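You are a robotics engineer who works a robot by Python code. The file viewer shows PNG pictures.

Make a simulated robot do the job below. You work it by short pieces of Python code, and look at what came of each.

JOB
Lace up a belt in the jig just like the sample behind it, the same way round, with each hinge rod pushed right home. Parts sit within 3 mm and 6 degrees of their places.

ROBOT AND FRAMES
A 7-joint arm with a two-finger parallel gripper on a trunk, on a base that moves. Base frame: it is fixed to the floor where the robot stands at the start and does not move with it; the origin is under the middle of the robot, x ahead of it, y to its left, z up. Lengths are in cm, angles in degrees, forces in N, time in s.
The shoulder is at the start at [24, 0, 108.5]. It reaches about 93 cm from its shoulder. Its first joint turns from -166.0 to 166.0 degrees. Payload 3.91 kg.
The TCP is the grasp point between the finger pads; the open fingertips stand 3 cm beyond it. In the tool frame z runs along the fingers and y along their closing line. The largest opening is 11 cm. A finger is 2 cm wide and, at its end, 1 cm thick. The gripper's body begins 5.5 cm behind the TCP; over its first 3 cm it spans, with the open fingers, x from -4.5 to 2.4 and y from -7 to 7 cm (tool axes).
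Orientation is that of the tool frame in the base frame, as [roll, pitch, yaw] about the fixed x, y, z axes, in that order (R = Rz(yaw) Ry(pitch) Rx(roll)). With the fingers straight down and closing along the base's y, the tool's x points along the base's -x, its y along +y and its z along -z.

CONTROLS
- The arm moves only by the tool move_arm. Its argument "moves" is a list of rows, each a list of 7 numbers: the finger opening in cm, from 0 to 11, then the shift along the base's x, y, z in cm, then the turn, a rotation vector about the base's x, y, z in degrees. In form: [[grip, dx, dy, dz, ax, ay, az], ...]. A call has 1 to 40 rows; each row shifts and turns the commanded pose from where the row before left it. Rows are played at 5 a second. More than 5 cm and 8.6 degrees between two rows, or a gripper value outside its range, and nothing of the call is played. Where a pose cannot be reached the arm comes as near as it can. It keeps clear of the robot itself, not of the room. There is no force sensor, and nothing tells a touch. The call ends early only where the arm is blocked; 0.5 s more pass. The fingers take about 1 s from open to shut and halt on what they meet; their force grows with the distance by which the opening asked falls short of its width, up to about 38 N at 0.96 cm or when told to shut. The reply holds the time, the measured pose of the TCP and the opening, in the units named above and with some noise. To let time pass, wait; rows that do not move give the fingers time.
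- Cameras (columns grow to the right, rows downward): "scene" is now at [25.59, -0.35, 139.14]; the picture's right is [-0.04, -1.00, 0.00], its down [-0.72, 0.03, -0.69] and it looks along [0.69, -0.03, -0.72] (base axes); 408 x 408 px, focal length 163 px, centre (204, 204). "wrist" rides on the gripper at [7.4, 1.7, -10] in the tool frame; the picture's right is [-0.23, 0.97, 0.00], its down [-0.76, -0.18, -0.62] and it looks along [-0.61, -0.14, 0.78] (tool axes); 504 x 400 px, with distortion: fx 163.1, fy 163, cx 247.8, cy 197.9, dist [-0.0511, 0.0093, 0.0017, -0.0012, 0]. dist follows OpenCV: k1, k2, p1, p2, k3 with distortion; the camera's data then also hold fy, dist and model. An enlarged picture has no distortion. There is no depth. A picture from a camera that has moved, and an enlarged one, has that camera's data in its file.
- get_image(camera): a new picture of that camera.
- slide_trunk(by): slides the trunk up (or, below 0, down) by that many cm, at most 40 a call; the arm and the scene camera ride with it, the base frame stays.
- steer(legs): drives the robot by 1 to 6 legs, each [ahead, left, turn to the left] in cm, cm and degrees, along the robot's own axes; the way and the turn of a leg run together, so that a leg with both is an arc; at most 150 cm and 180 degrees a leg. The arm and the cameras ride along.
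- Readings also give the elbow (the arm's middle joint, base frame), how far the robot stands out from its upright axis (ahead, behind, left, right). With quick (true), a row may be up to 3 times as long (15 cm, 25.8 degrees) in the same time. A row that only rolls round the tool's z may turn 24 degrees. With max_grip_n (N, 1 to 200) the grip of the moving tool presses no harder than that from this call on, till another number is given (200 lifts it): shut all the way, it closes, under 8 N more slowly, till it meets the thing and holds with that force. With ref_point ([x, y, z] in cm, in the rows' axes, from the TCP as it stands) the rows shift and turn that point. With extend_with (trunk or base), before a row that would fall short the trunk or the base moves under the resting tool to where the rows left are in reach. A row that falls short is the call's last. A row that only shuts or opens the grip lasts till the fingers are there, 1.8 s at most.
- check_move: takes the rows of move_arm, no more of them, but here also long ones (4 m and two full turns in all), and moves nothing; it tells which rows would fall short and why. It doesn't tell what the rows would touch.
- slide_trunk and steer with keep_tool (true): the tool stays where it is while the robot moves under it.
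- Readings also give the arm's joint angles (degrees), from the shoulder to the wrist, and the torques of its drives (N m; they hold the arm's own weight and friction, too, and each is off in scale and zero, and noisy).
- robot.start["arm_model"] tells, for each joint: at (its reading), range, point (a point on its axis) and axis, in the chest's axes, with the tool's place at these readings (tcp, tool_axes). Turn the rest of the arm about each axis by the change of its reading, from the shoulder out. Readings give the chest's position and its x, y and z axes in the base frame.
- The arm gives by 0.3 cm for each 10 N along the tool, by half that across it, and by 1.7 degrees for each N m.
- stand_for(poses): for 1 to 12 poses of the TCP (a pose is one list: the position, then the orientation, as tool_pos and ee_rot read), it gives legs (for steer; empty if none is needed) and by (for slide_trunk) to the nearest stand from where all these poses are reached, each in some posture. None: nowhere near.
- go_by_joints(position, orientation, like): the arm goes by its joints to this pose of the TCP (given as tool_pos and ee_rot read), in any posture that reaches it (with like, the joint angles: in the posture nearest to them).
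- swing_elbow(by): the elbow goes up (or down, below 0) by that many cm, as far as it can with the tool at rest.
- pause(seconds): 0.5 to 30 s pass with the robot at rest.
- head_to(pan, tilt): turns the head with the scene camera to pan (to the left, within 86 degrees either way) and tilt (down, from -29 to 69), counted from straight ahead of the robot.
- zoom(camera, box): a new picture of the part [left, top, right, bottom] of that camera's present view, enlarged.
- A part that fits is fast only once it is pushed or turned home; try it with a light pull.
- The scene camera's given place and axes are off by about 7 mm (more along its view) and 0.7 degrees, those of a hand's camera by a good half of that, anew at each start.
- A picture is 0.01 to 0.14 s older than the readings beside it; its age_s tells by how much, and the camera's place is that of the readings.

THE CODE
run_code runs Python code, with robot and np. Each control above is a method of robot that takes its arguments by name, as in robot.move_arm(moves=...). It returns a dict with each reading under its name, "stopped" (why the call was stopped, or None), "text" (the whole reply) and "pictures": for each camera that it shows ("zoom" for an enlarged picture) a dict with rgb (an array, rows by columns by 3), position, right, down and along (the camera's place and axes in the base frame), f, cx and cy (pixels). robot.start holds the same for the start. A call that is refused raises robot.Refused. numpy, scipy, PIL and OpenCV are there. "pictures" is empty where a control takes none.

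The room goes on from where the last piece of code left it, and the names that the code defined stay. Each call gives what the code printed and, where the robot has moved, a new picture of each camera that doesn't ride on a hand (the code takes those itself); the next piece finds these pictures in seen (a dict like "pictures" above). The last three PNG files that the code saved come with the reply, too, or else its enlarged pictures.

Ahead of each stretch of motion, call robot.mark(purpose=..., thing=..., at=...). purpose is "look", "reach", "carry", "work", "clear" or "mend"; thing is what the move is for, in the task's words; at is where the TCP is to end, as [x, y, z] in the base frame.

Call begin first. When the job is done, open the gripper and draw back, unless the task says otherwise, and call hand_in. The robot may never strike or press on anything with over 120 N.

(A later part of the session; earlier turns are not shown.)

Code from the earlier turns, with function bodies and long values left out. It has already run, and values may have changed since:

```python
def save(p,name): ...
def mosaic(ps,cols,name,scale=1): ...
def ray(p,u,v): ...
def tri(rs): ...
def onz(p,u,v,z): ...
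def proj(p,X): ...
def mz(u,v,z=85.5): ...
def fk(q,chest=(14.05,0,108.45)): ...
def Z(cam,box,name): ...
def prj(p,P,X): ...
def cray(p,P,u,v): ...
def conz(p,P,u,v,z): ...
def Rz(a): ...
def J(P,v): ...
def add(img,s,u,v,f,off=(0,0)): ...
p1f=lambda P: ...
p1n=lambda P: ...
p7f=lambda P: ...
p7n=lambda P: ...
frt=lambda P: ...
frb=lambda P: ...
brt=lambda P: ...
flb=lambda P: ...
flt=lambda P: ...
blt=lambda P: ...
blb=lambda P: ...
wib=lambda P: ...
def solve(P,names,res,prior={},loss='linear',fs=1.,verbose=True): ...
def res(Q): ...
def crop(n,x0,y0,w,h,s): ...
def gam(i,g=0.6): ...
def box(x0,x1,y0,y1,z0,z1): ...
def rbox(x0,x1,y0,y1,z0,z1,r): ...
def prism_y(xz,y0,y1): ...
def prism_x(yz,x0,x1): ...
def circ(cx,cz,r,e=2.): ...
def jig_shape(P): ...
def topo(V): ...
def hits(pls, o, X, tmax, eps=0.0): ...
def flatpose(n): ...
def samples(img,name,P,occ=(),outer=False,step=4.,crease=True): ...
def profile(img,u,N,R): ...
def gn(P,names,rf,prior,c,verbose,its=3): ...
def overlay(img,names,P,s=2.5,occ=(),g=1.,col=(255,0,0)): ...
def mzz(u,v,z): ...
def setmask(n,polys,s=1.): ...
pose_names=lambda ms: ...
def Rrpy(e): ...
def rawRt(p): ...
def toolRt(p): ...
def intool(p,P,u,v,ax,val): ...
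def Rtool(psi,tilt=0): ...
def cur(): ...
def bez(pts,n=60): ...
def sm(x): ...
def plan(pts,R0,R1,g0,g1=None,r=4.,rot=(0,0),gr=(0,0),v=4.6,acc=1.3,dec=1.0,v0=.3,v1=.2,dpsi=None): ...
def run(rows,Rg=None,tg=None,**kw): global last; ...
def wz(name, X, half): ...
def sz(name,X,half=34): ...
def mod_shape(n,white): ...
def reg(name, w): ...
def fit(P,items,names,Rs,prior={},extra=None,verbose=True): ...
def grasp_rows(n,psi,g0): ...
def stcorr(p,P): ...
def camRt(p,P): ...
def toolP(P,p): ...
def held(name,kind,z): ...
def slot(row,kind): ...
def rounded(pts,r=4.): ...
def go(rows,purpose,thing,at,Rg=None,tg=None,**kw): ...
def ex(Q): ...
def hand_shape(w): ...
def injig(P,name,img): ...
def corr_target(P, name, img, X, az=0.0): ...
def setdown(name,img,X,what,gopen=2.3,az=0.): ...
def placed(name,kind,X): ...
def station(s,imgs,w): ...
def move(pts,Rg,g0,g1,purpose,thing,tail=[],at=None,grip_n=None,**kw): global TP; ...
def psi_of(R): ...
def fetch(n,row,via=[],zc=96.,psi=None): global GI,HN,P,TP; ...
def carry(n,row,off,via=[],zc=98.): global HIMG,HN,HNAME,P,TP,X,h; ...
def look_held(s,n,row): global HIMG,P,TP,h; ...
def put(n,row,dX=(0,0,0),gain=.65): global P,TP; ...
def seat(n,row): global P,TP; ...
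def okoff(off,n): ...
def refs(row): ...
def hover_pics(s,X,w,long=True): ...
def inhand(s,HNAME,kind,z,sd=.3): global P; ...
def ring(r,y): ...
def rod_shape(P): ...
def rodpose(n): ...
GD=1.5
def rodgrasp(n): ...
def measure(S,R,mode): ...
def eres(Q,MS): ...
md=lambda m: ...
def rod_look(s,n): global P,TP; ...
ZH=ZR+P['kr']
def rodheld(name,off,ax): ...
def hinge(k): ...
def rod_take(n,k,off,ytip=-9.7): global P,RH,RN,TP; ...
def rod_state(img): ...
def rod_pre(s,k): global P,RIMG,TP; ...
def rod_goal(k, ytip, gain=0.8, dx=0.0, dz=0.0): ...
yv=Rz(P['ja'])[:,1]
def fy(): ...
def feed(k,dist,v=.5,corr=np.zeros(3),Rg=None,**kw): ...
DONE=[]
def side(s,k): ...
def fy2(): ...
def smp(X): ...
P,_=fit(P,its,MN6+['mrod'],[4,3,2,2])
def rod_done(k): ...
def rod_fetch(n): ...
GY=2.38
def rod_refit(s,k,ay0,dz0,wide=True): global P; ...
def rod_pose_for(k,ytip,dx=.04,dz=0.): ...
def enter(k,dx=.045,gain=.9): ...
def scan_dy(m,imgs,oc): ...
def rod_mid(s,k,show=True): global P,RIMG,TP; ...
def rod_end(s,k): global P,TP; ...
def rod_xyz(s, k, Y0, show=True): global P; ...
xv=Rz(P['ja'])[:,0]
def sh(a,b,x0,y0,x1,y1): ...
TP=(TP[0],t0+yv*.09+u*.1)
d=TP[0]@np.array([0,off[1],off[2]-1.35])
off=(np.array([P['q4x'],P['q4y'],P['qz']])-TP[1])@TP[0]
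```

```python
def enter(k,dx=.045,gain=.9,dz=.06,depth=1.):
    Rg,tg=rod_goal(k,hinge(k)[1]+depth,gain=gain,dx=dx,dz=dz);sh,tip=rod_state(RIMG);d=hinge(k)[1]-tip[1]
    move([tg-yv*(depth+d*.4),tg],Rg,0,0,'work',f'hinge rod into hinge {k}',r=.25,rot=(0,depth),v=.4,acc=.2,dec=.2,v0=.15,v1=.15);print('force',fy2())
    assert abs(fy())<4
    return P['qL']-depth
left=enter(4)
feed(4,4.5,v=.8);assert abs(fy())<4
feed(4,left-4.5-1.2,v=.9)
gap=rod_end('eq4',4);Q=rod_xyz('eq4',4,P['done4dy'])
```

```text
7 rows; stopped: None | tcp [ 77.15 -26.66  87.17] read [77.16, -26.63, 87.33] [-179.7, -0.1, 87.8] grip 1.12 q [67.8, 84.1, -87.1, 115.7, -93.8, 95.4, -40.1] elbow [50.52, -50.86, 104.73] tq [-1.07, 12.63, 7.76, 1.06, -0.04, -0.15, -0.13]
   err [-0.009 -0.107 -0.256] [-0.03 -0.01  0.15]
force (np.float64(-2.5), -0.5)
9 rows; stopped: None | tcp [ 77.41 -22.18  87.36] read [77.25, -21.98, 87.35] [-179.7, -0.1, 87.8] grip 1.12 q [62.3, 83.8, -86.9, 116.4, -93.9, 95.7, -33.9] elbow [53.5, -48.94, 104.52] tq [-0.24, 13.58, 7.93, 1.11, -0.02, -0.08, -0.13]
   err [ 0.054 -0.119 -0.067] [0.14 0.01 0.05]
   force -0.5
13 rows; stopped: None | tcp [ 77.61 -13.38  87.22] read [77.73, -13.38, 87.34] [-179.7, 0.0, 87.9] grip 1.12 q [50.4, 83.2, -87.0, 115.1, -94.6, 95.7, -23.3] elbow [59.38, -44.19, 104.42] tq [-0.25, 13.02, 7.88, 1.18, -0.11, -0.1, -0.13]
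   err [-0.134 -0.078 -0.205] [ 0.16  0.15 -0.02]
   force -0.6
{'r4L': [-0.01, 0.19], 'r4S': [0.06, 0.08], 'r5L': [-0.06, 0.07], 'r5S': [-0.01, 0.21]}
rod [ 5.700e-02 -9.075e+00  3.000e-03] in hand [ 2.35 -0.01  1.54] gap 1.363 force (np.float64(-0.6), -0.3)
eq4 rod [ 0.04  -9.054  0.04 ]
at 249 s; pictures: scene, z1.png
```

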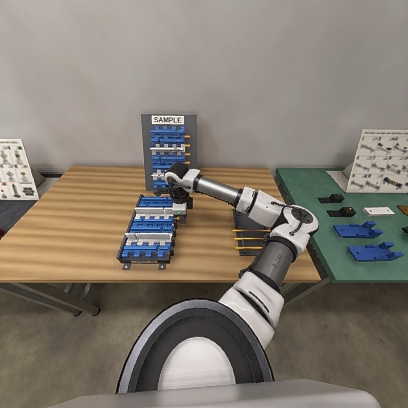

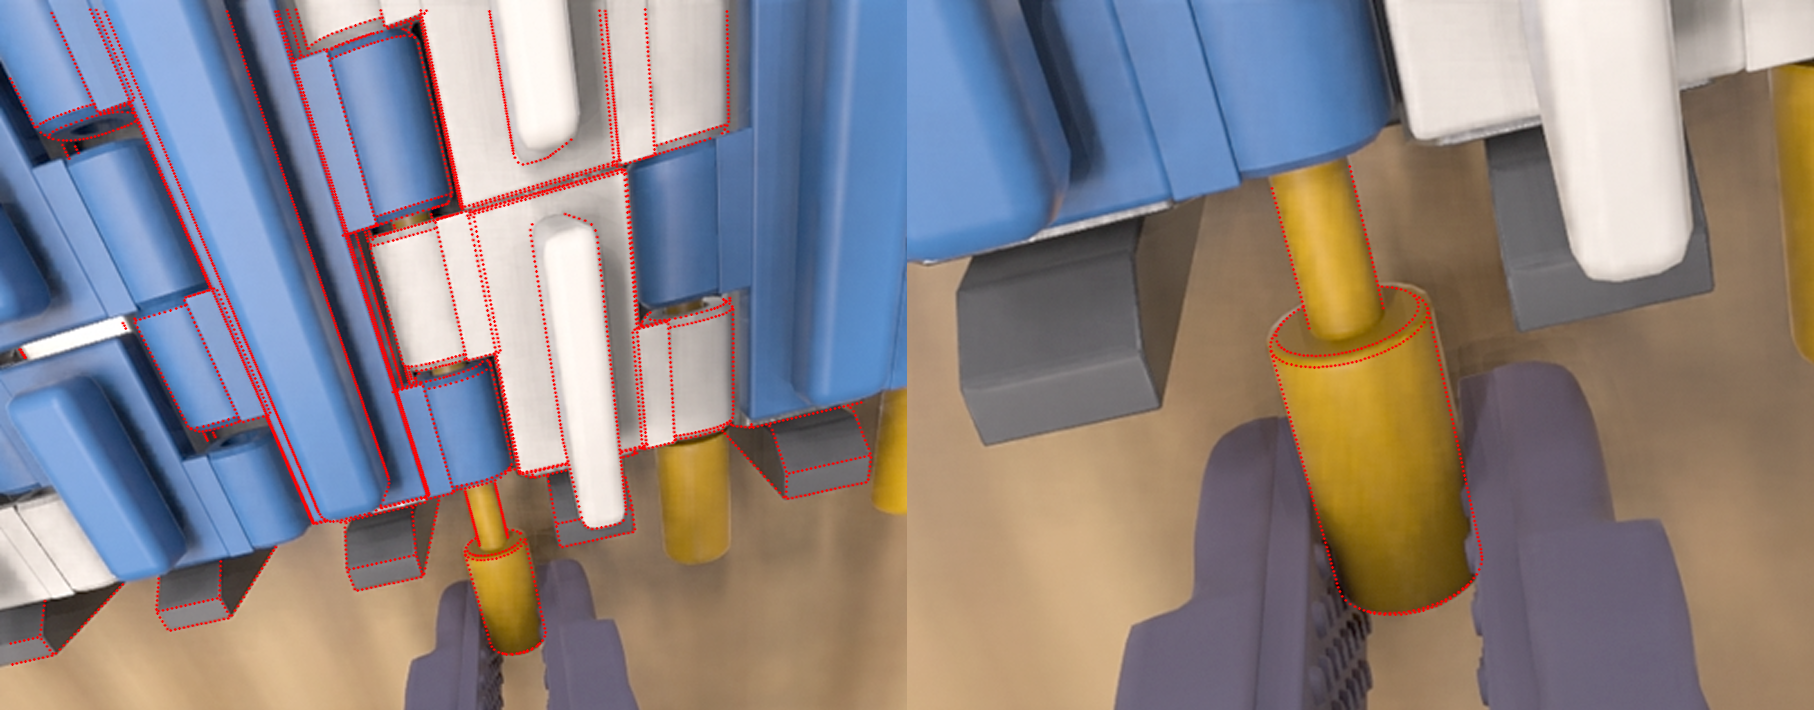

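```python
feed(4,1.31,v=.35,corr=np.array([0,0,.05])-xv*.03)
gap=rod_end('eq4b',4);Q=rod_xyz('eq4b',4,P['done4dy'])
```

```text
5 rows; stopped: None | tcp [ 77.66 -11.95  87.47] read [77.73, -12.01, 87.33] [-179.8, 0.0, 87.9] grip 1.12 q [48.5, 83.4, -86.9, 114.6, -94.5, 95.7, -21.9] elbow [59.89, -43.28, 104.77] tq [-0.61, 13.12, 8.32, 1.16, 0.08, -0.08, -0.11]
   err [-0.078  0.085  0.129] [-0.38  0.29 -0.04]
   force -1.4
{'r4L': [-0.02, 0.22], 'r4S': [0.06, 0.08], 'r5L': [-0.07, 0.07], 'r5S': [-0.03, 0.21]}
rod [ 0.034 -7.681  0.075] in hand [2.42 0.   1.46] gap -0.005 force (np.float64(-1.4), -0.2)
eq4b rod [ 0.026 -7.584  0.25 ]
at 251 s; pictures: scene, z1.png
```

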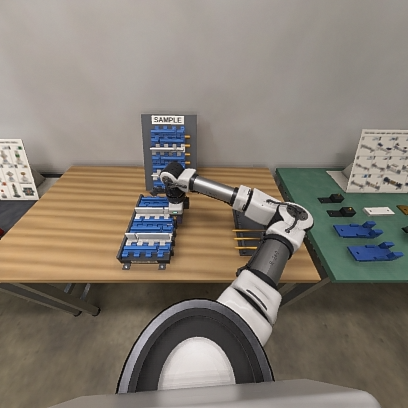

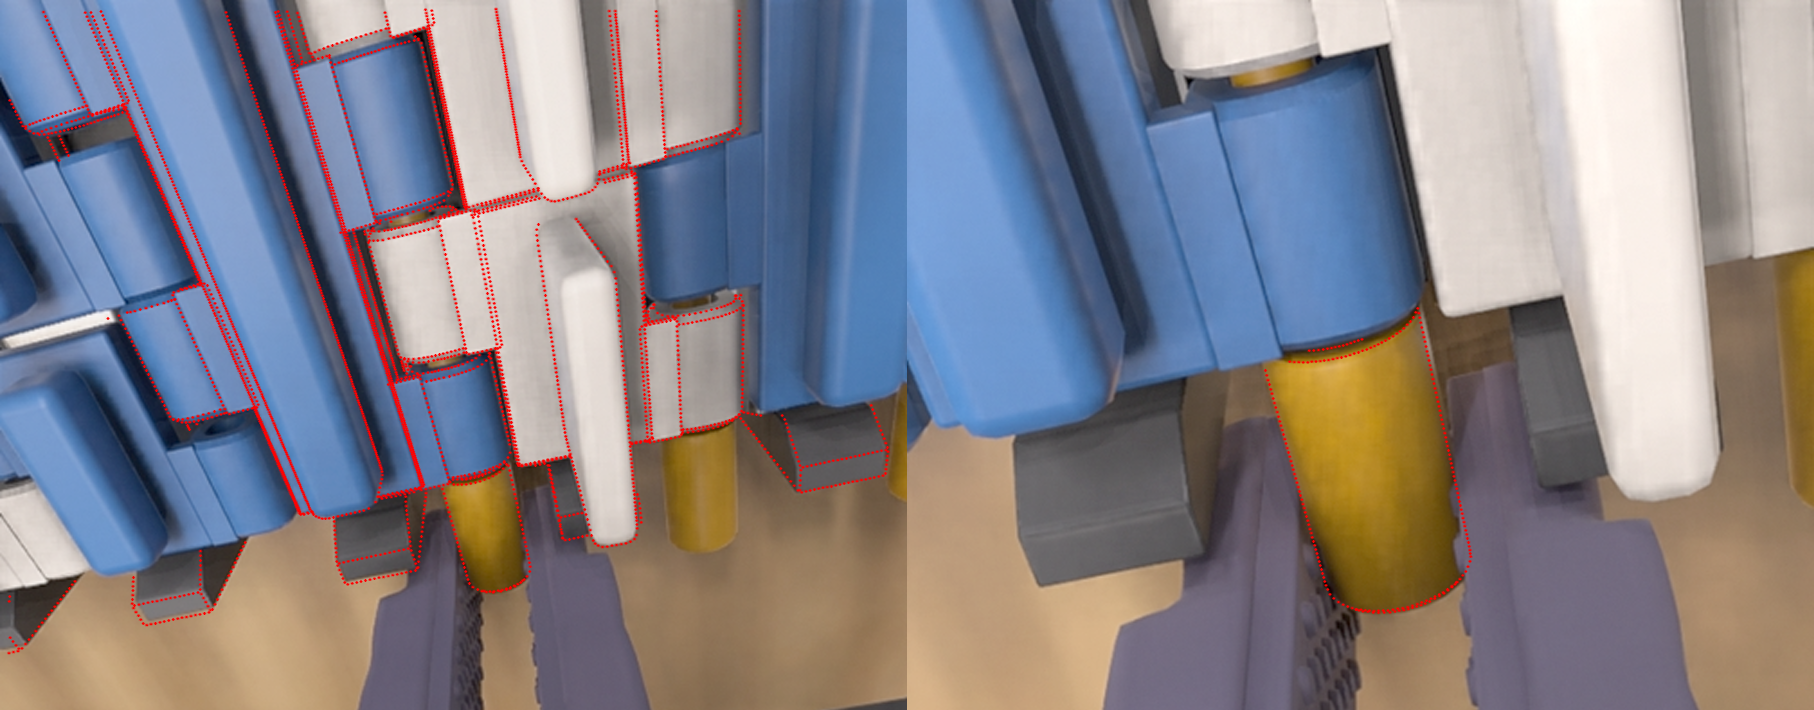

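```python
def rod_fetch(n,dz=-.15):
    g=rodgrasp(n)+[0,0,dz];t=TP[1];a=t-yv*3;a[2]=89.8
    move([t-yv*1.2,a-yv*4,[g[0],g[1],90.2],g],Rtool(P[n+'a']+90),2.2,2.2,'reach','hinge rod',r=[(.8,3),4,(6,2.6)],rot=(3,3),dec=.5,v1=.1)
    off=rod_look('f'+n,n);assert abs(off[0]-GY)<.17 and abs(off[1])<.25 and abs(off[2]-GD)<.35,off
    return off
def let_go(k,y=None):
    if y is not None: P[f'done{k}dy']=y
    P[f'done{k}dz']=ZH;DONE.append(f'done{k}')
    robot.mark(purpose='clear',thing=f'hinge rod in hinge {k}',at=[float(a) for a in TP[1]]);run([[2.2,0,0,0,0,0,0]])
let_go(4,-7.72)
off=rod_fetch('q3')
rod_take('q3',3,off,ytip=-9.1);rod_pre('pq3',3);print(np.round([P[x] for x in RN],3))
```

```text
1 rows; stopped: None | tcp [ 77.67 -11.95  87.49] read [77.74, -11.99, 87.35] [-179.8, 0.1, 87.9] grip 2.24 q [48.4, 83.4, -86.9, 114.6, -94.5, 95.7, -21.8] elbow [59.89, -43.28, 104.77] tq [-0.04, 12.99, 8.01, 1.23, -0.06, 0.0, -0.15]
16 rows; stopped: None | tcp [ 71.2  -51.06  86.01] read [71.21, -51.04, 86.06] [-179.2, 0.3, 86.9] grip 2.24 q [92.8, 85.1, -89.6, 104.7, -94.7, 92.4, -74.9] elbow [35.37, -54.96, 105.86] tq [-0.18, 14.48, 8.05, 1.27, -0.07, -0.07, -0.08]
   err [ 0.134 -0.038  0.101] [-0.29  0.77 -0.62]
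n=1498 med=0.25 fq3dx=-0.044(0.004) fq3dy=0.087(0.010) fq3dz=0.110(0.012) fq3ax=0.069(0.067) fq3ay=-0.232(0.071) fq3az=0.134(0.032)
shoulder in tool [ 2.33 -0.09  1.55] axis in tool [ 1.     -0.0084 -0.0043]
1 rows; stopped: None | tcp [ 71.2  -51.06  86.  ] read [71.21, -51.04, 86.05] [-179.2, 0.3, 86.9] grip 1.14 q [92.8, 85.1, -89.7, 104.7, -94.7, 92.4, -74.9] elbow [35.37, -54.96, 105.86] tq [0.04, 14.79, 8.33, 1.31, -0.07, 0.05, -0.13]
n=335 med=0.09 Hq3dx=2.344(0.019) Hq3dy=-0.047(0.005) Hq3dz=1.551(0.025) Hq3ay=0.279(0.278) Hq3az=-0.480(0.056)
17 rows; stopped: None | tcp [ 72.9  -28.74  87.27] read [73.02, -28.67, 87.15] [-179.8, 0.4, 87.2] grip 1.14 q [75.3, 86.1, -89.1, 122.9, -92.8, 93.4, -39.6] elbow [46.22, -52.97, 106.05] tq [-0.38, 12.44, 7.56, 0.95, -0.06, -0.03, -0.14]
   err [-0.109 -0.11  -0.045] [-0.22  0.21  0.34]
n=796 med=0.31 pq3dx=0.120(0.026) pq3dy=0.136(0.039) pq3dz=0.082(0.034) pq3ax=0.131(0.097) pq3ay=-0.082(0.098) pq3az=-0.197(0.093) Hq3dx=2.333(0.017) Hq3dy=-0.039(0.004) Hq3dz=1.597(0.023) Hq3ay=0.171(0.163) Hq3az=-0.536(0.040)
shoulder - line [ 8.0000e-03 -2.4552e+01 -1.3000e-02] tip - line [-0.047 -9.089 -0.066]
jig shift in head picture 0.037 -0.004
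[ 2.333 -0.039  1.597  0.171 -0.536]
at 259 s; pictures: scene, z0.png, z1.png
```

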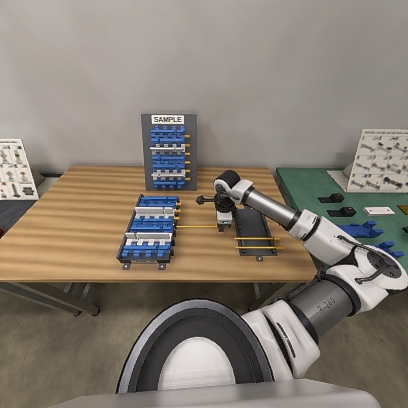

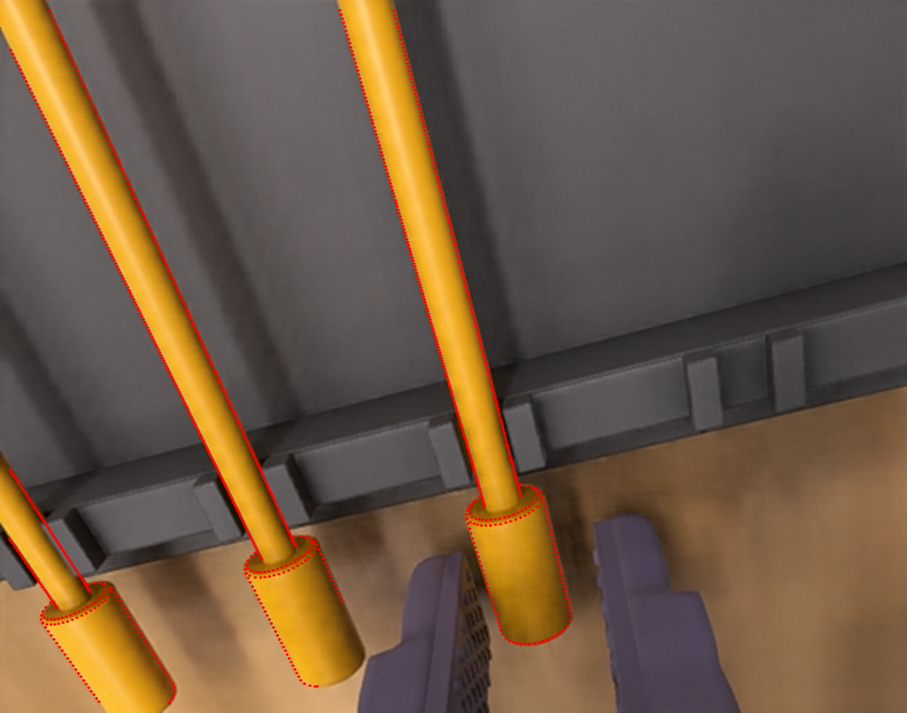

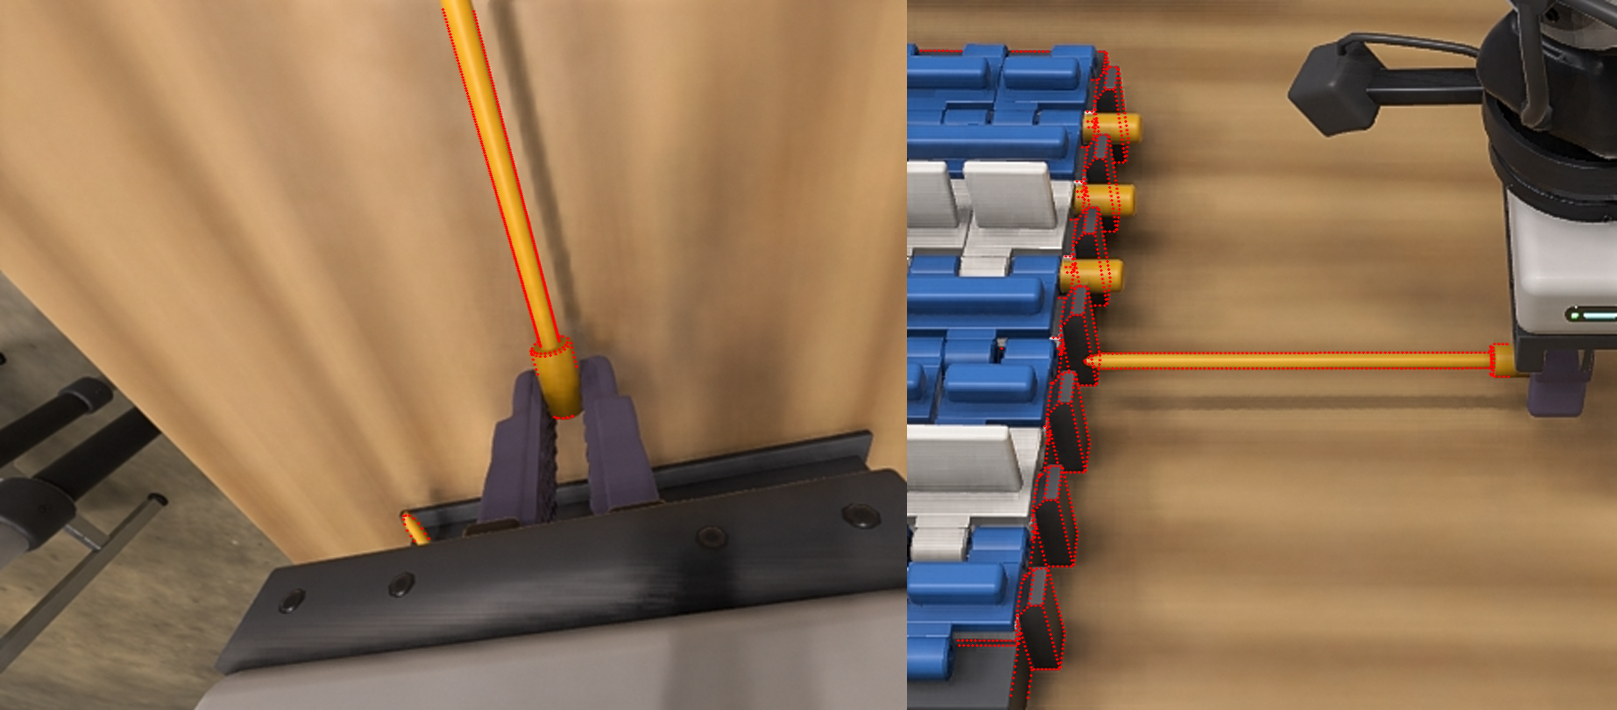

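```python
left=enter(3,dx=.03)
feed(3,4.5,v=.8);assert abs(fy())<4
feed(3,left-4.5-1.0,v=.9)
gap=rod_end('eq3',3);Q=rod_xyz('eq3',3,P['done3dy'])
```

```text
7 rows; stopped: None | tcp [ 73.17 -26.6   87.35] read [73.23, -26.53, 87.38] [-179.8, 0.5, 86.8] grip 1.14 q [72.4, 86.3, -89.1, 123.5, -92.6, 93.4, -35.7] elbow [47.95, -51.86, 106.0] tq [-0.33, 12.1, 7.64, 1.33, -0.1, -0.01, -0.08]
   err [ 0.023 -0.168 -0.075] [-0.33  0.16 -0.21]
force (np.float64(-0.8), 0.1)
9 rows; stopped: None | tcp [ 73.31 -22.07  87.32] read [73.34, -22.09, 87.3] [-179.8, 0.5, 86.8] grip 1.14 q [66.4, 85.2, -89.1, 124.2, -93.5, 94.0, -29.0] elbow [51.47, -50.4, 106.1] tq [-0.41, 12.1, 7.46, 1.05, -0.08, 0.04, -0.12]
   err [-0.03  -0.13  -0.113] [-0.36  0.11 -0.16]
   force -1.0
13 rows; stopped: None | tcp [ 73.66 -13.01  87.36] read [73.66, -13.01, 87.18] [-179.8, 0.5, 86.8] grip 1.14 q [52.9, 85.5, -89.3, 122.8, -93.2, 93.6, -16.9] elbow [58.32, -45.43, 105.87] tq [-0.2, 12.11, 7.56, 1.05, -0.15, -0.06, -0.11]
   err [-0.077 -0.024 -0.071] [-0.41  0.24 -0.14]
   force -0.5
{'r3L': [0.0, 0.05], 'r3S': [-0.02, 0.12], 'r4L': [-0.01, 0.2], 'r4S': [0.06, 0.08]}
rod [-5.000e-03 -8.919e+00 -9.000e-03] in hand [ 2.35 -0.02  1.52] gap 1.14 force (np.float64(-0.5), -0.1)
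eq3 rod [ 0.018 -8.802  0.158]
at 266 s; pictures: scene, z1.png
```

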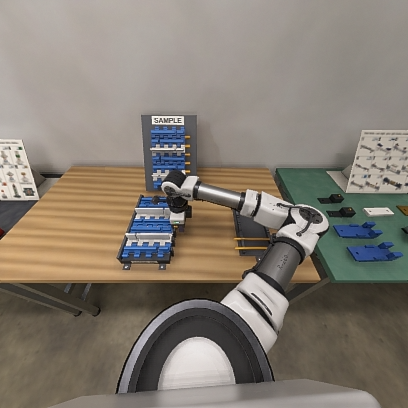

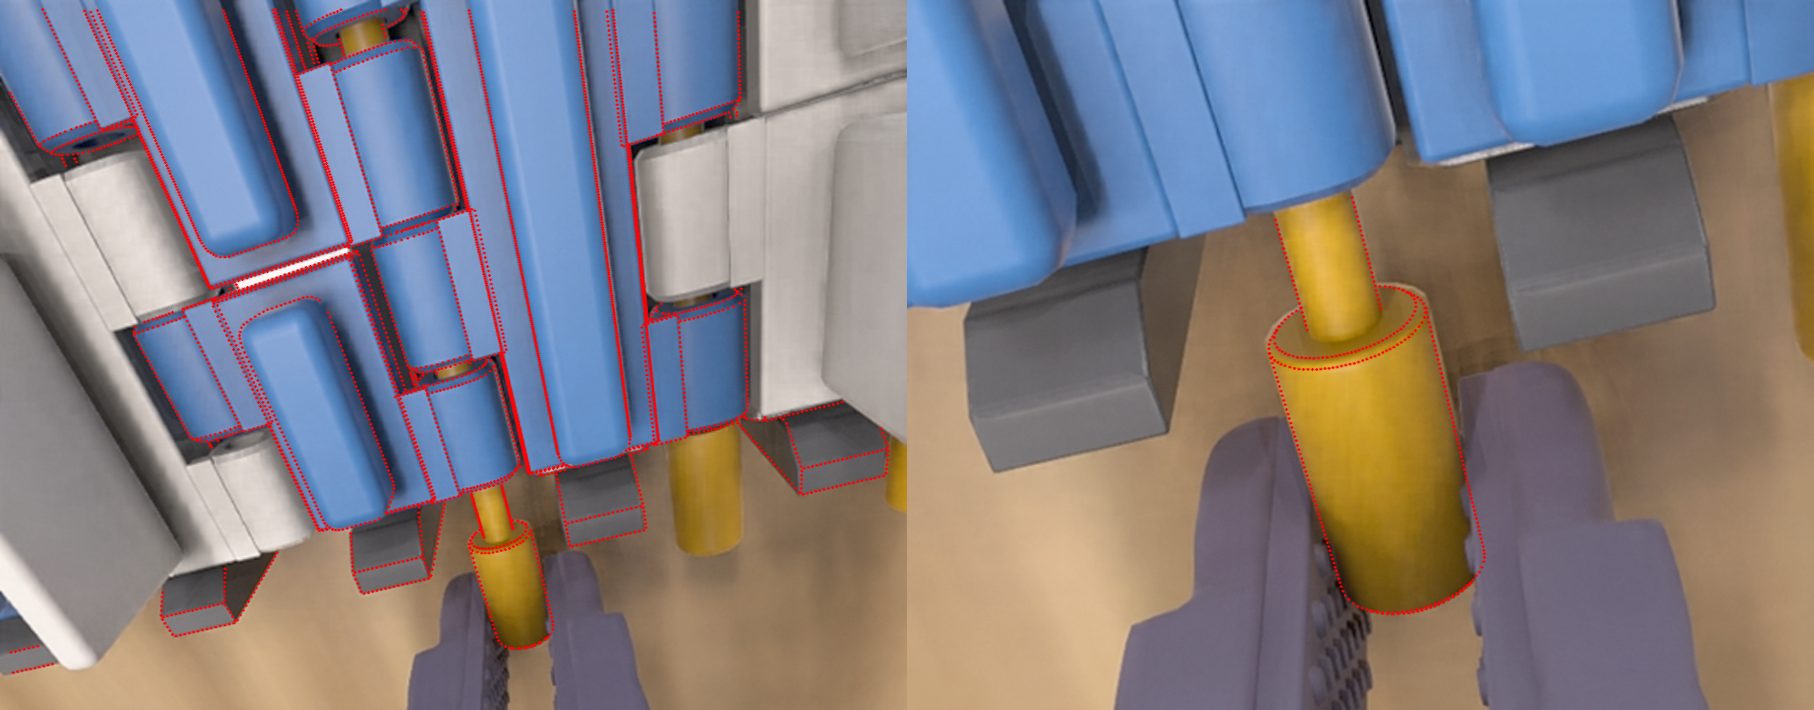

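```python
feed(3,1.08,v=.35,corr=np.array([0,0,.05]))
gap=rod_end('eq3b',3);Q=rod_xyz('eq3b',3,P['done3dy'])
```

```text
4 rows; stopped: None | tcp [ 73.73 -12.01  87.36] read [73.79, -11.88, 87.35] [-179.8, 0.6, 86.8] grip 1.14 q [51.1, 85.8, -88.4, 122.3, -92.5, 94.2, -15.6] elbow [59.23, -44.63, 105.95] tq [-0.06, 12.0, 7.77, 0.45, -0.09, -0.09, -0.13]
   err [ 0.02  -0.086  0.027] [-0.17 -0.04 -0.1 ]
   force -0.1
{'r3L': [0.02, 0.05], 'r3S': [-0.01, 0.12], 'r4L': [0.0, 0.22], 'r4S': [0.06, 0.08]}
rod [-0.01  -7.802  0.077] in hand [ 2.39 -0.03  1.49] gap 0.019 force (np.float64(-0.1), -0.3)
eq3b rod [ 0.046 -7.636  0.345]
at 267 s; pictures: scene, z1.png
```

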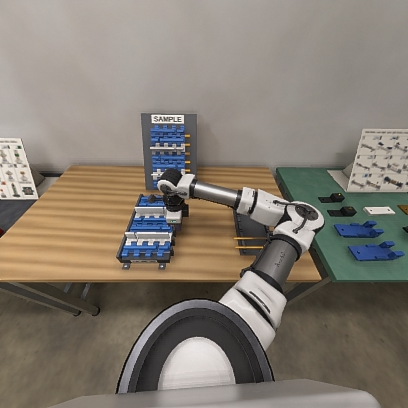

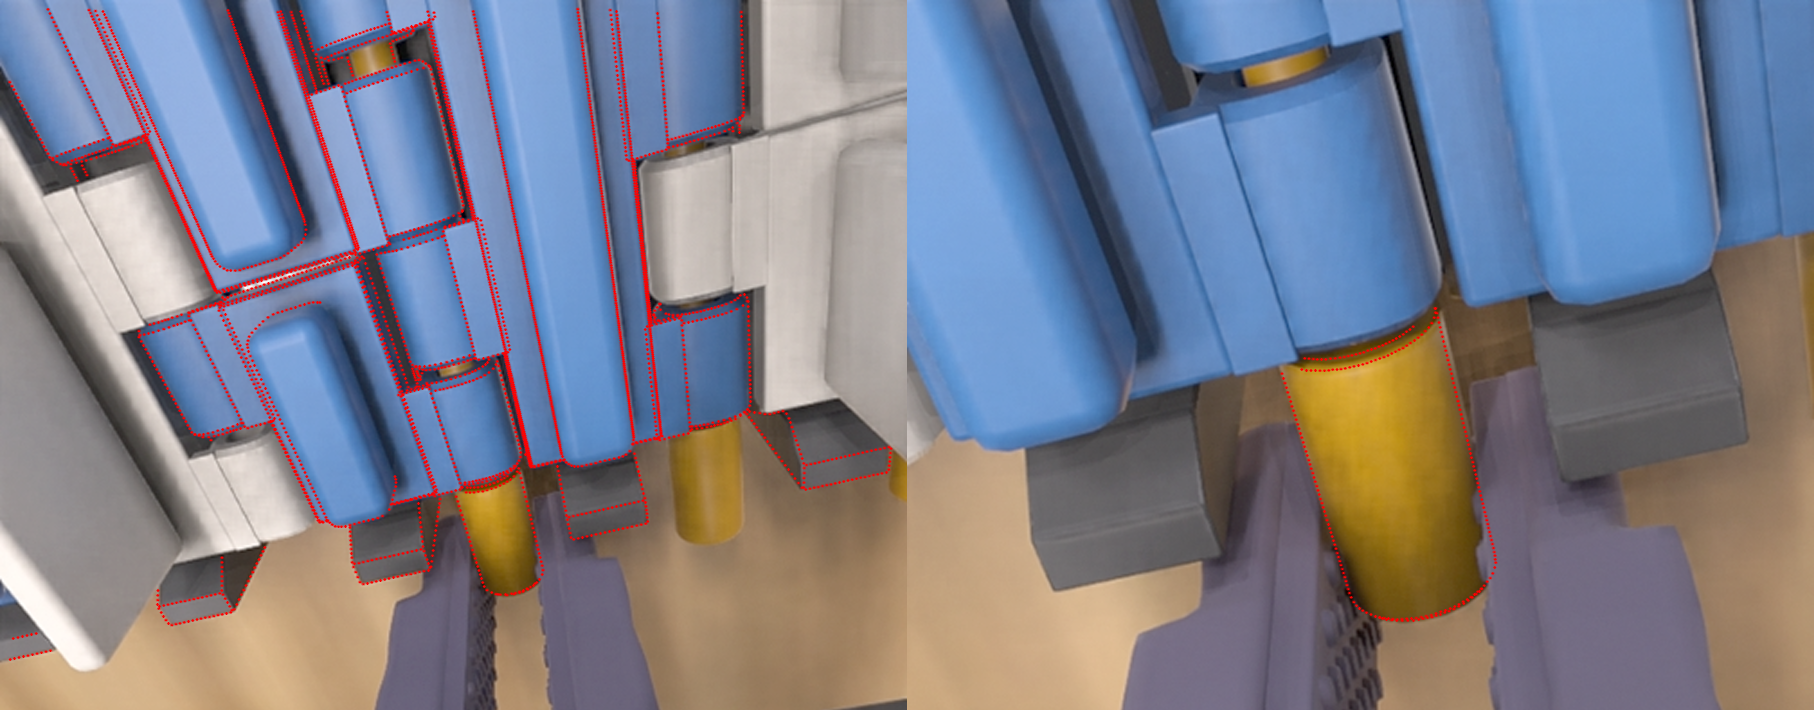

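```python
let_go(3,-7.81)
off=rod_fetch('q2')
rod_take('q2',2,off,ytip=-9.1);rod_pre('pq2',2);print(np.round([P[x] for x in RN],3))
```

```text
1 rows; stopped: None | tcp [ 73.72 -12.01  87.37] read [73.78, -11.89, 87.36] [-179.8, 0.5, 86.8] grip 2.23 q [51.1, 85.8, -88.4, 122.3, -92.5, 94.2, -15.6] elbow [58.84, -44.86, 105.68] tq [-0.29, 12.22, 7.28, 1.02, -0.07, -0.01, -0.15]
16 rows; stopped: None | tcp [ 67.25 -50.99  85.97] read [67.37, -50.96, 85.91] [-179.9, 0.1, 87.4] grip 2.23 q [99.3, 83.8, -89.0, 111.3, -95.5, 93.4, -75.4] elbow [31.31, -54.89, 104.75] tq [0.0, 13.49, 8.02, 1.63, -0.14, -0.07, -0.07]
   err [-0.016 -0.127  0.066] [-0.14  0.1  -0.11]
n=1184 med=0.21 fq2dx=0.077(0.004) fq2dy=0.122(0.012) fq2dz=0.031(0.013) fq2ax=0.145(0.080) fq2ay=-0.064(0.095) fq2az=0.163(0.032)
shoulder in tool [ 2.38 -0.06  1.45] axis in tool [1.e+00 9.e-04 0.e+00]
1 rows; stopped: None | tcp [ 67.24 -50.99  85.98] read [67.36, -50.96, 85.92] [-179.9, 0.1, 87.4] grip 1.14 q [99.3, 83.8, -89.0, 111.3, -95.5, 93.3, -75.4] elbow [31.31, -54.89, 104.75] tq [-0.59, 13.5, 8.13, 1.31, -0.03, 0.01, -0.12]
n=339 med=0.12 Hq2dx=2.387(0.019) Hq2dy=-0.027(0.005) Hq2dz=1.458(0.025) Hq2ay=-0.073(0.277) Hq2az=-0.223(0.058)
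17 rows; stopped: None | tcp [ 69.03 -28.59  87.17] read [69.09, -28.58, 87.13] [-180.0, -0.3, 87.4] grip 1.14 q [80.6, 84.3, -88.7, 130.2, -93.2, 94.6, -37.7] elbow [43.19, -53.6, 105.05] tq [-0.07, 11.99, 7.16, 1.16, -0.05, -0.05, -0.1]
   err [ 0.024 -0.086 -0.041] [0.19 0.04 0.16]
n=794 med=0.30 pq2dx=0.037(0.035) pq2dy=0.050(0.044) pq2dz=0.046(0.051) pq2ax=-0.035(0.097) pq2ay=-0.024(0.100) pq2az=-0.143(0.094) Hq2dx=2.366(0.017) Hq2dy=-0.027(0.004) Hq2dz=1.511(0.023) Hq2ay=-0.184(0.170) Hq2az=-0.238(0.040)
shoulder - line [  0.063 -24.613  -0.042] tip - line [ 0.055 -9.149 -0.03 ]
jig shift in head picture 0.041 -0.0
[ 2.366 -0.027  1.511 -0.184 -0.238]
at 276 s; pictures: scene, z0.png, z1.png
```

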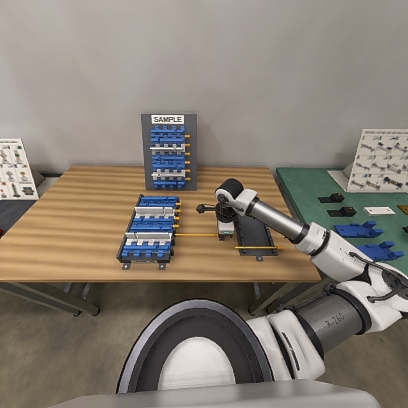

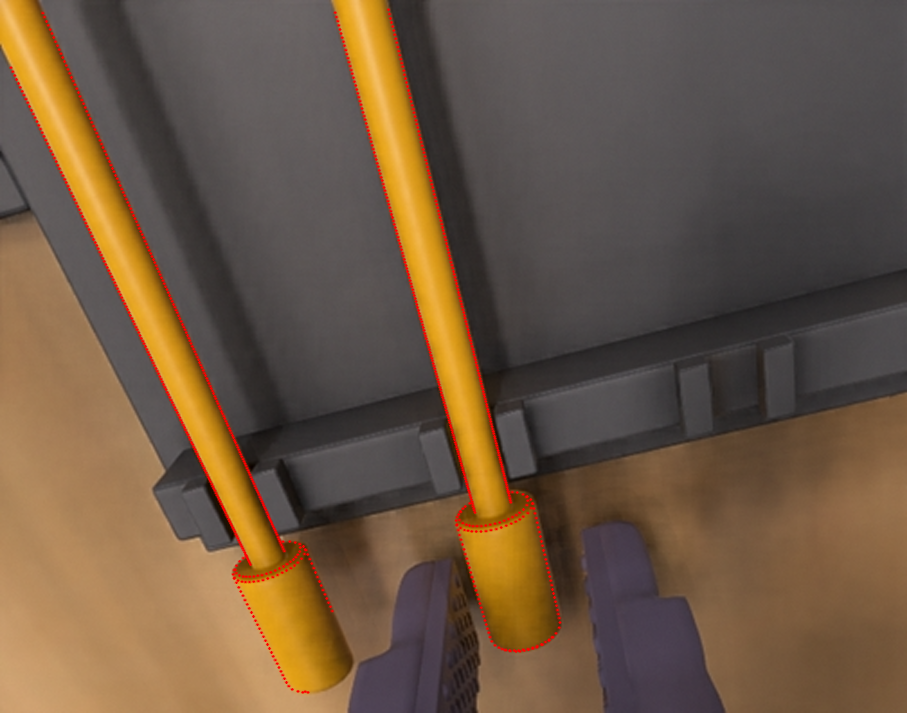

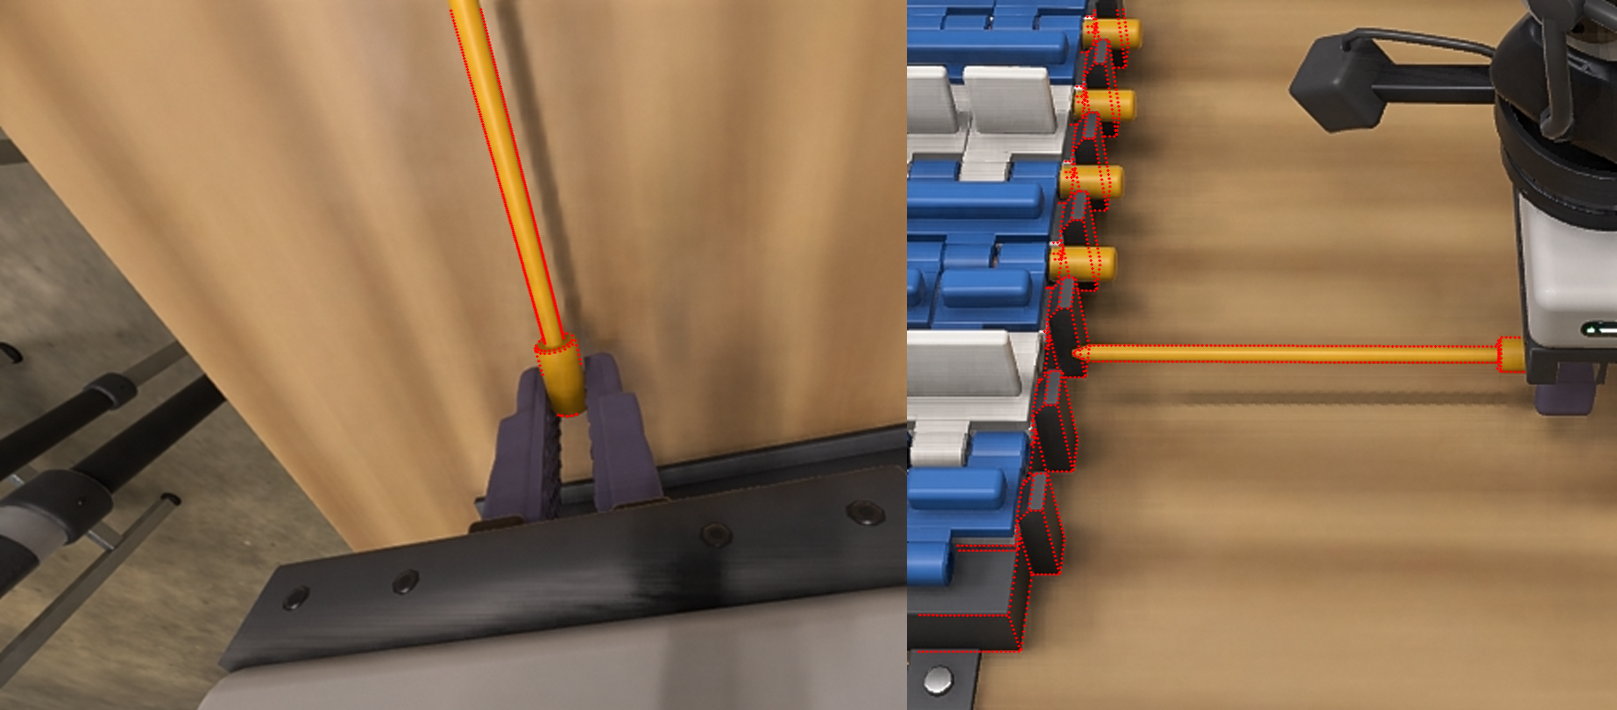

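```python
left=enter(2,dx=.04)
feed(2,4.5,v=.8);assert abs(fy())<4
feed(2,left-4.5-1.0,v=.9)
gap=rod_end('eq2',2)
```

```text
7 rows; stopped: None | tcp [ 68.94 -26.44  87.12] read [69.11, -26.36, 87.09] [-180.0, -0.3, 87.4] grip 1.14 q [77.5, 83.9, -88.4, 131.0, -93.4, 95.1, -33.8] elbow [44.95, -53.05, 104.64] tq [-0.08, 11.0, 7.15, 1.48, -0.01, -0.14, -0.21]
   err [-0.21  -0.102 -0.186] [-0.22  0.12  0.1 ]
force (np.float64(-0.2), -0.5)
9 rows; stopped: None | tcp [ 69.22 -21.82  87.23] read [69.31, -21.79, 87.23] [-180.0, -0.3, 87.4] grip 1.14 q [70.7, 84.0, -88.5, 131.8, -93.3, 94.9, -26.3] elbow [48.91, -51.67, 104.8] tq [-0.37, 11.39, 6.78, 1.09, -0.06, -0.01, -0.15]
   err [-0.129  0.029 -0.073] [-0.11  0.07  0.19]
   force -1.0
13 rows; stopped: None | tcp [ 69.66 -12.89  87.08] read [69.69, -12.79, 87.17] [-180.0, -0.3, 87.4] grip 1.14 q [55.8, 83.7, -88.6, 130.4, -93.7, 95.0, -12.8] elbow [56.55, -46.33, 104.51] tq [-0.11, 11.48, 6.96, 1.32, -0.06, -0.01, -0.16]
   err [-0.084  0.007 -0.228] [ 0.06 -0.06  0.1 ]
   force -0.3
{'r2L': [0.01, 0.19], 'r2S': [0.02, 0.01], 'r3L': [-0.02, 0.07], 'r3S': [-0.03, 0.19]}
rod [-4.000e-03 -8.839e+00  1.500e-02] in hand [ 2.38 -0.02  1.47] gap 1.128 force (np.float64(-0.3), 0.1)
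at 283 s; pictures: scene, z1.png
```

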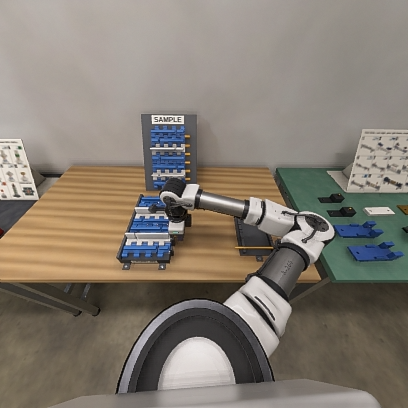

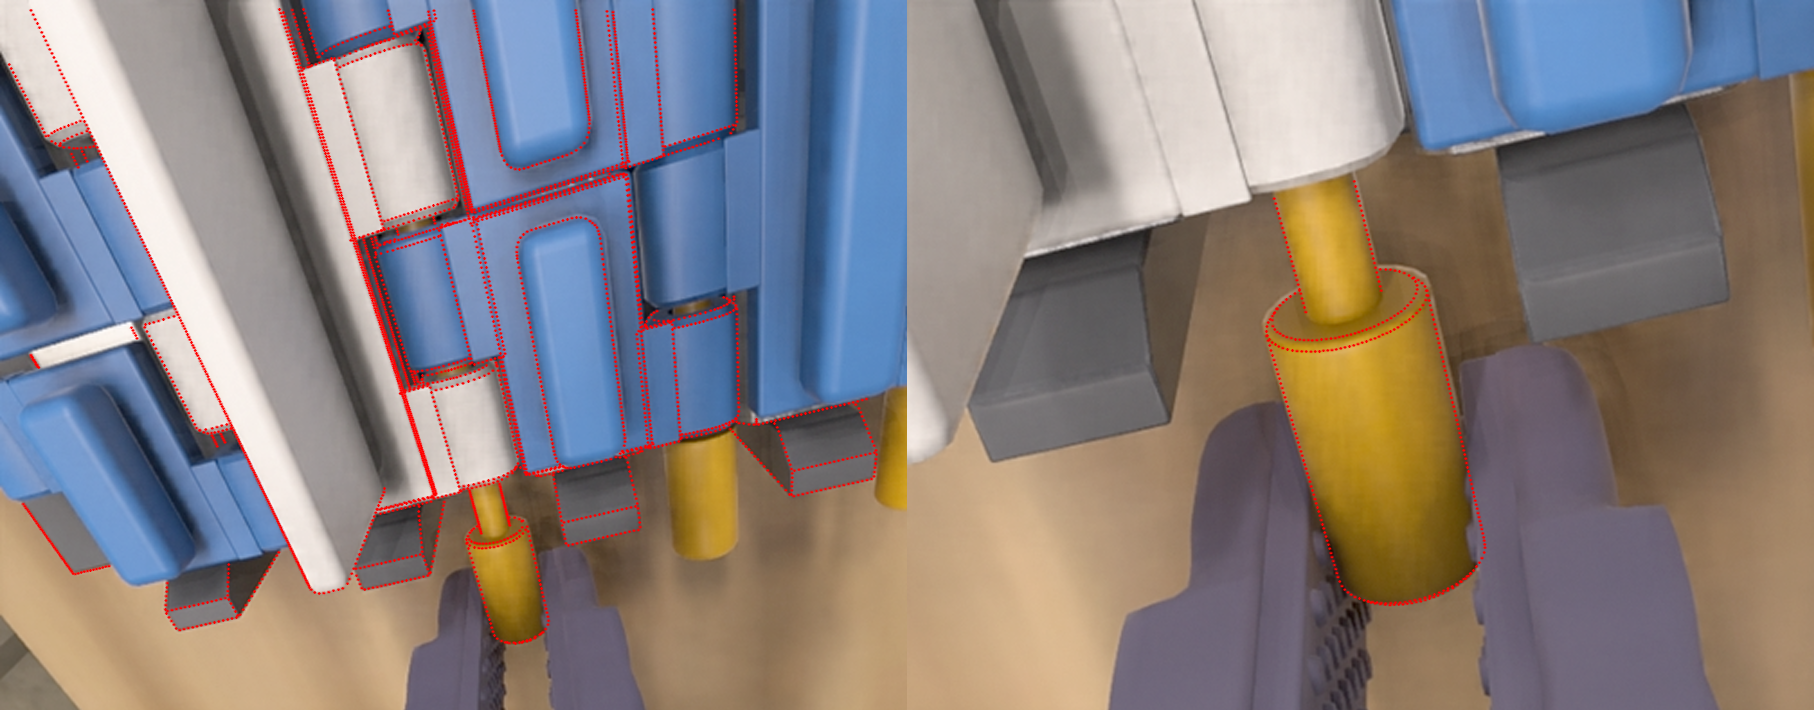

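```python
feed(2,1.07,v=.35,corr=np.array([0,0,.04]))
gap=rod_end('eq2b',2)
```

```text
4 rows; stopped: None | tcp [ 69.68 -11.84  87.18] read [69.67, -11.74, 87.28] [-180.0, -0.3, 87.4] grip 1.14 q [54.0, 83.8, -88.5, 129.9, -93.7, 95.0, -11.5] elbow [57.64, -45.57, 104.72] tq [0.07, 11.78, 7.22, 0.94, -0.09, -0.13, -0.12]
   err [-0.039 -0.119 -0.08 ] [-0.37 -0.11 -0.04]
   force 0.2
{'r2L': [-0.02, 0.19], 'r2S': [0.02, 0.01], 'r3L': [-0.04, 0.07], 'r3S': [-0.04, 0.21]}
rod [ 1.000e-03 -7.781e+00  6.800e-02] in hand [ 2.43 -0.01  1.41] gap 0.071 force (np.float64(0.2), -0.5)
at 284 s; pictures: scene, z1.png
```

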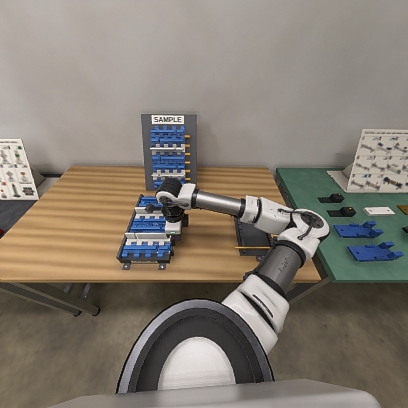

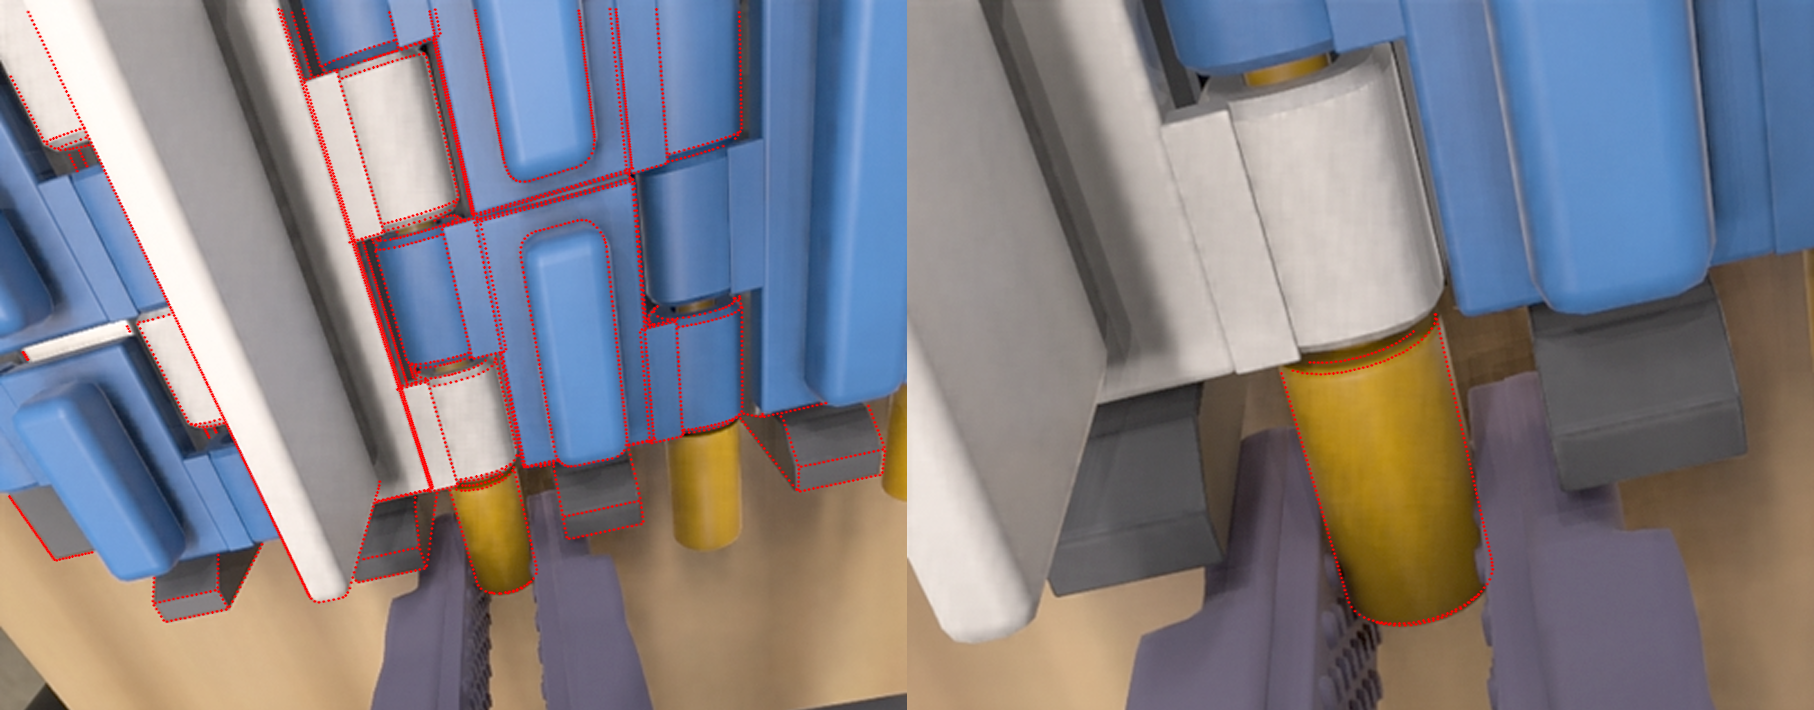

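```python
feed(2,0.05,v=.15)
gap=rod_end('eq2c',2);assert -.05<gap<.08
let_go(2)
off=rod_fetch('q1')
rod_take('q1',1,off,ytip=-9.1);rod_pre('pq1',1);print(np.round([P[x] for x in RN],3))
```

```text
1 rows; stopped: None | tcp [ 69.66 -11.77  87.19] read [69.77, -11.73, 87.25] [-180.0, -0.3, 87.4] grip 1.14 q [53.9, 83.8, -88.5, 129.9, -93.7, 94.9, -11.4] elbow [57.63, -45.73, 104.5] tq [0.03, 11.27, 7.16, 0.87, -0.06, -0.06, -0.13]
   err [-0.039 -0.022 -0.022] [-0.51 -0.02 -0.08]
   force 0.1
{'r2L': [-0.01, 0.21], 'r2S': [0.02, 0.01], 'r3L': [-0.04, 0.08], 'r3S': [-0.03, 0.21]}
rod [ 3.000e-03 -7.687e+00  4.000e-02] in hand [ 2.41 -0.02  1.45] gap -0.01 force (np.float64(0.1), -0.1)
1 rows; stopped: None | tcp [ 69.66 -11.77  87.2 ] read [69.78, -11.73, 87.26] [-180.0, -0.3, 87.4] grip 2.25 q [53.9, 83.7, -88.5, 129.9, -93.7, 94.9, -11.4] elbow [57.63, -45.73, 104.5] tq [0.02, 11.28, 7.37, 1.07, -0.03, -0.03, -0.11]
16 rows; stopped: None | tcp [ 63.4  -50.66  85.89] read [63.45, -50.71, 85.92] [-180.0, 0.4, 87.4] grip 2.25 q [105.5, 85.0, -90.2, 117.2, -94.9, 92.2, -75.6] elbow [27.47, -54.55, 105.12] tq [0.02, 12.67, 7.73, 1.04, -0.13, -0.01, -0.14]
   err [-0.079  0.026 -0.017] [-0.48 -0.09 -0.1 ]
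n=600 med=0.16 fq1dx=0.096(0.006) fq1dy=-0.035(0.021) fq1dz=0.104(0.033) fq1ax=0.217(0.098) fq1ay=0.032(0.100) fq1az=0.164(0.036)
shoulder in tool [ 2.39 -0.02  1.43] axis in tool [ 1.      0.0011 -0.0046]
1 rows; stopped: None | tcp [ 63.4  -50.67  85.89] read [63.46, -50.72, 85.92] [-180.0, 0.4, 87.4] grip 1.14 q [105.5, 85.0, -90.2, 117.2, -94.9, 92.2, -75.6] elbow [27.47, -54.55, 105.12] tq [-0.33, 12.67, 8.02, 1.06, -0.08, 0.0, -0.12]
n=342 med=0.09 Hq1dx=2.393(0.020) Hq1dy=-0.024(0.005) Hq1dz=1.429(0.025) Hq1ay=0.196(0.277) Hq1az=0.022(0.058)
17 rows; stopped: None | tcp [ 64.88 -28.2   87.23] read [65.07, -28.32, 87.18] [-180.0, 0.4, 87.5] grip 1.14 q [85.3, 85.9, -89.9, 137.5, -93.0, 93.4, -35.1] elbow [40.18, -54.45, 106.39] tq [-0.57, 10.81, 6.6, 1.17, -0.18, 0.0, -0.06]
   err [-0.098  0.12   0.04 ] [-0.38 -0.1  -0.14]
n=489 med=0.31 pq1dx=0.056(0.040) pq1dy=-0.084(0.060) pq1dz=-0.035(0.055) pq1ax=0.148(0.100) pq1ay=0.040(0.100) pq1az=0.067(0.099) Hq1dx=2.392(0.017) Hq1dy=0.020(0.005) Hq1dz=1.490(0.025) Hq1ay=-0.507(0.365) Hq1az=0.519(0.055)
shoulder - line [ 5.0000e-03 -2.4537e+01 -6.5000e-02] tip - line [ 0.159 -9.076 -0.318]
jig shift in head picture 0.036 0.007
[ 2.392  0.02   1.49  -0.507  0.519]
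at 294 s; pictures: scene, z0.png, z1.png
```

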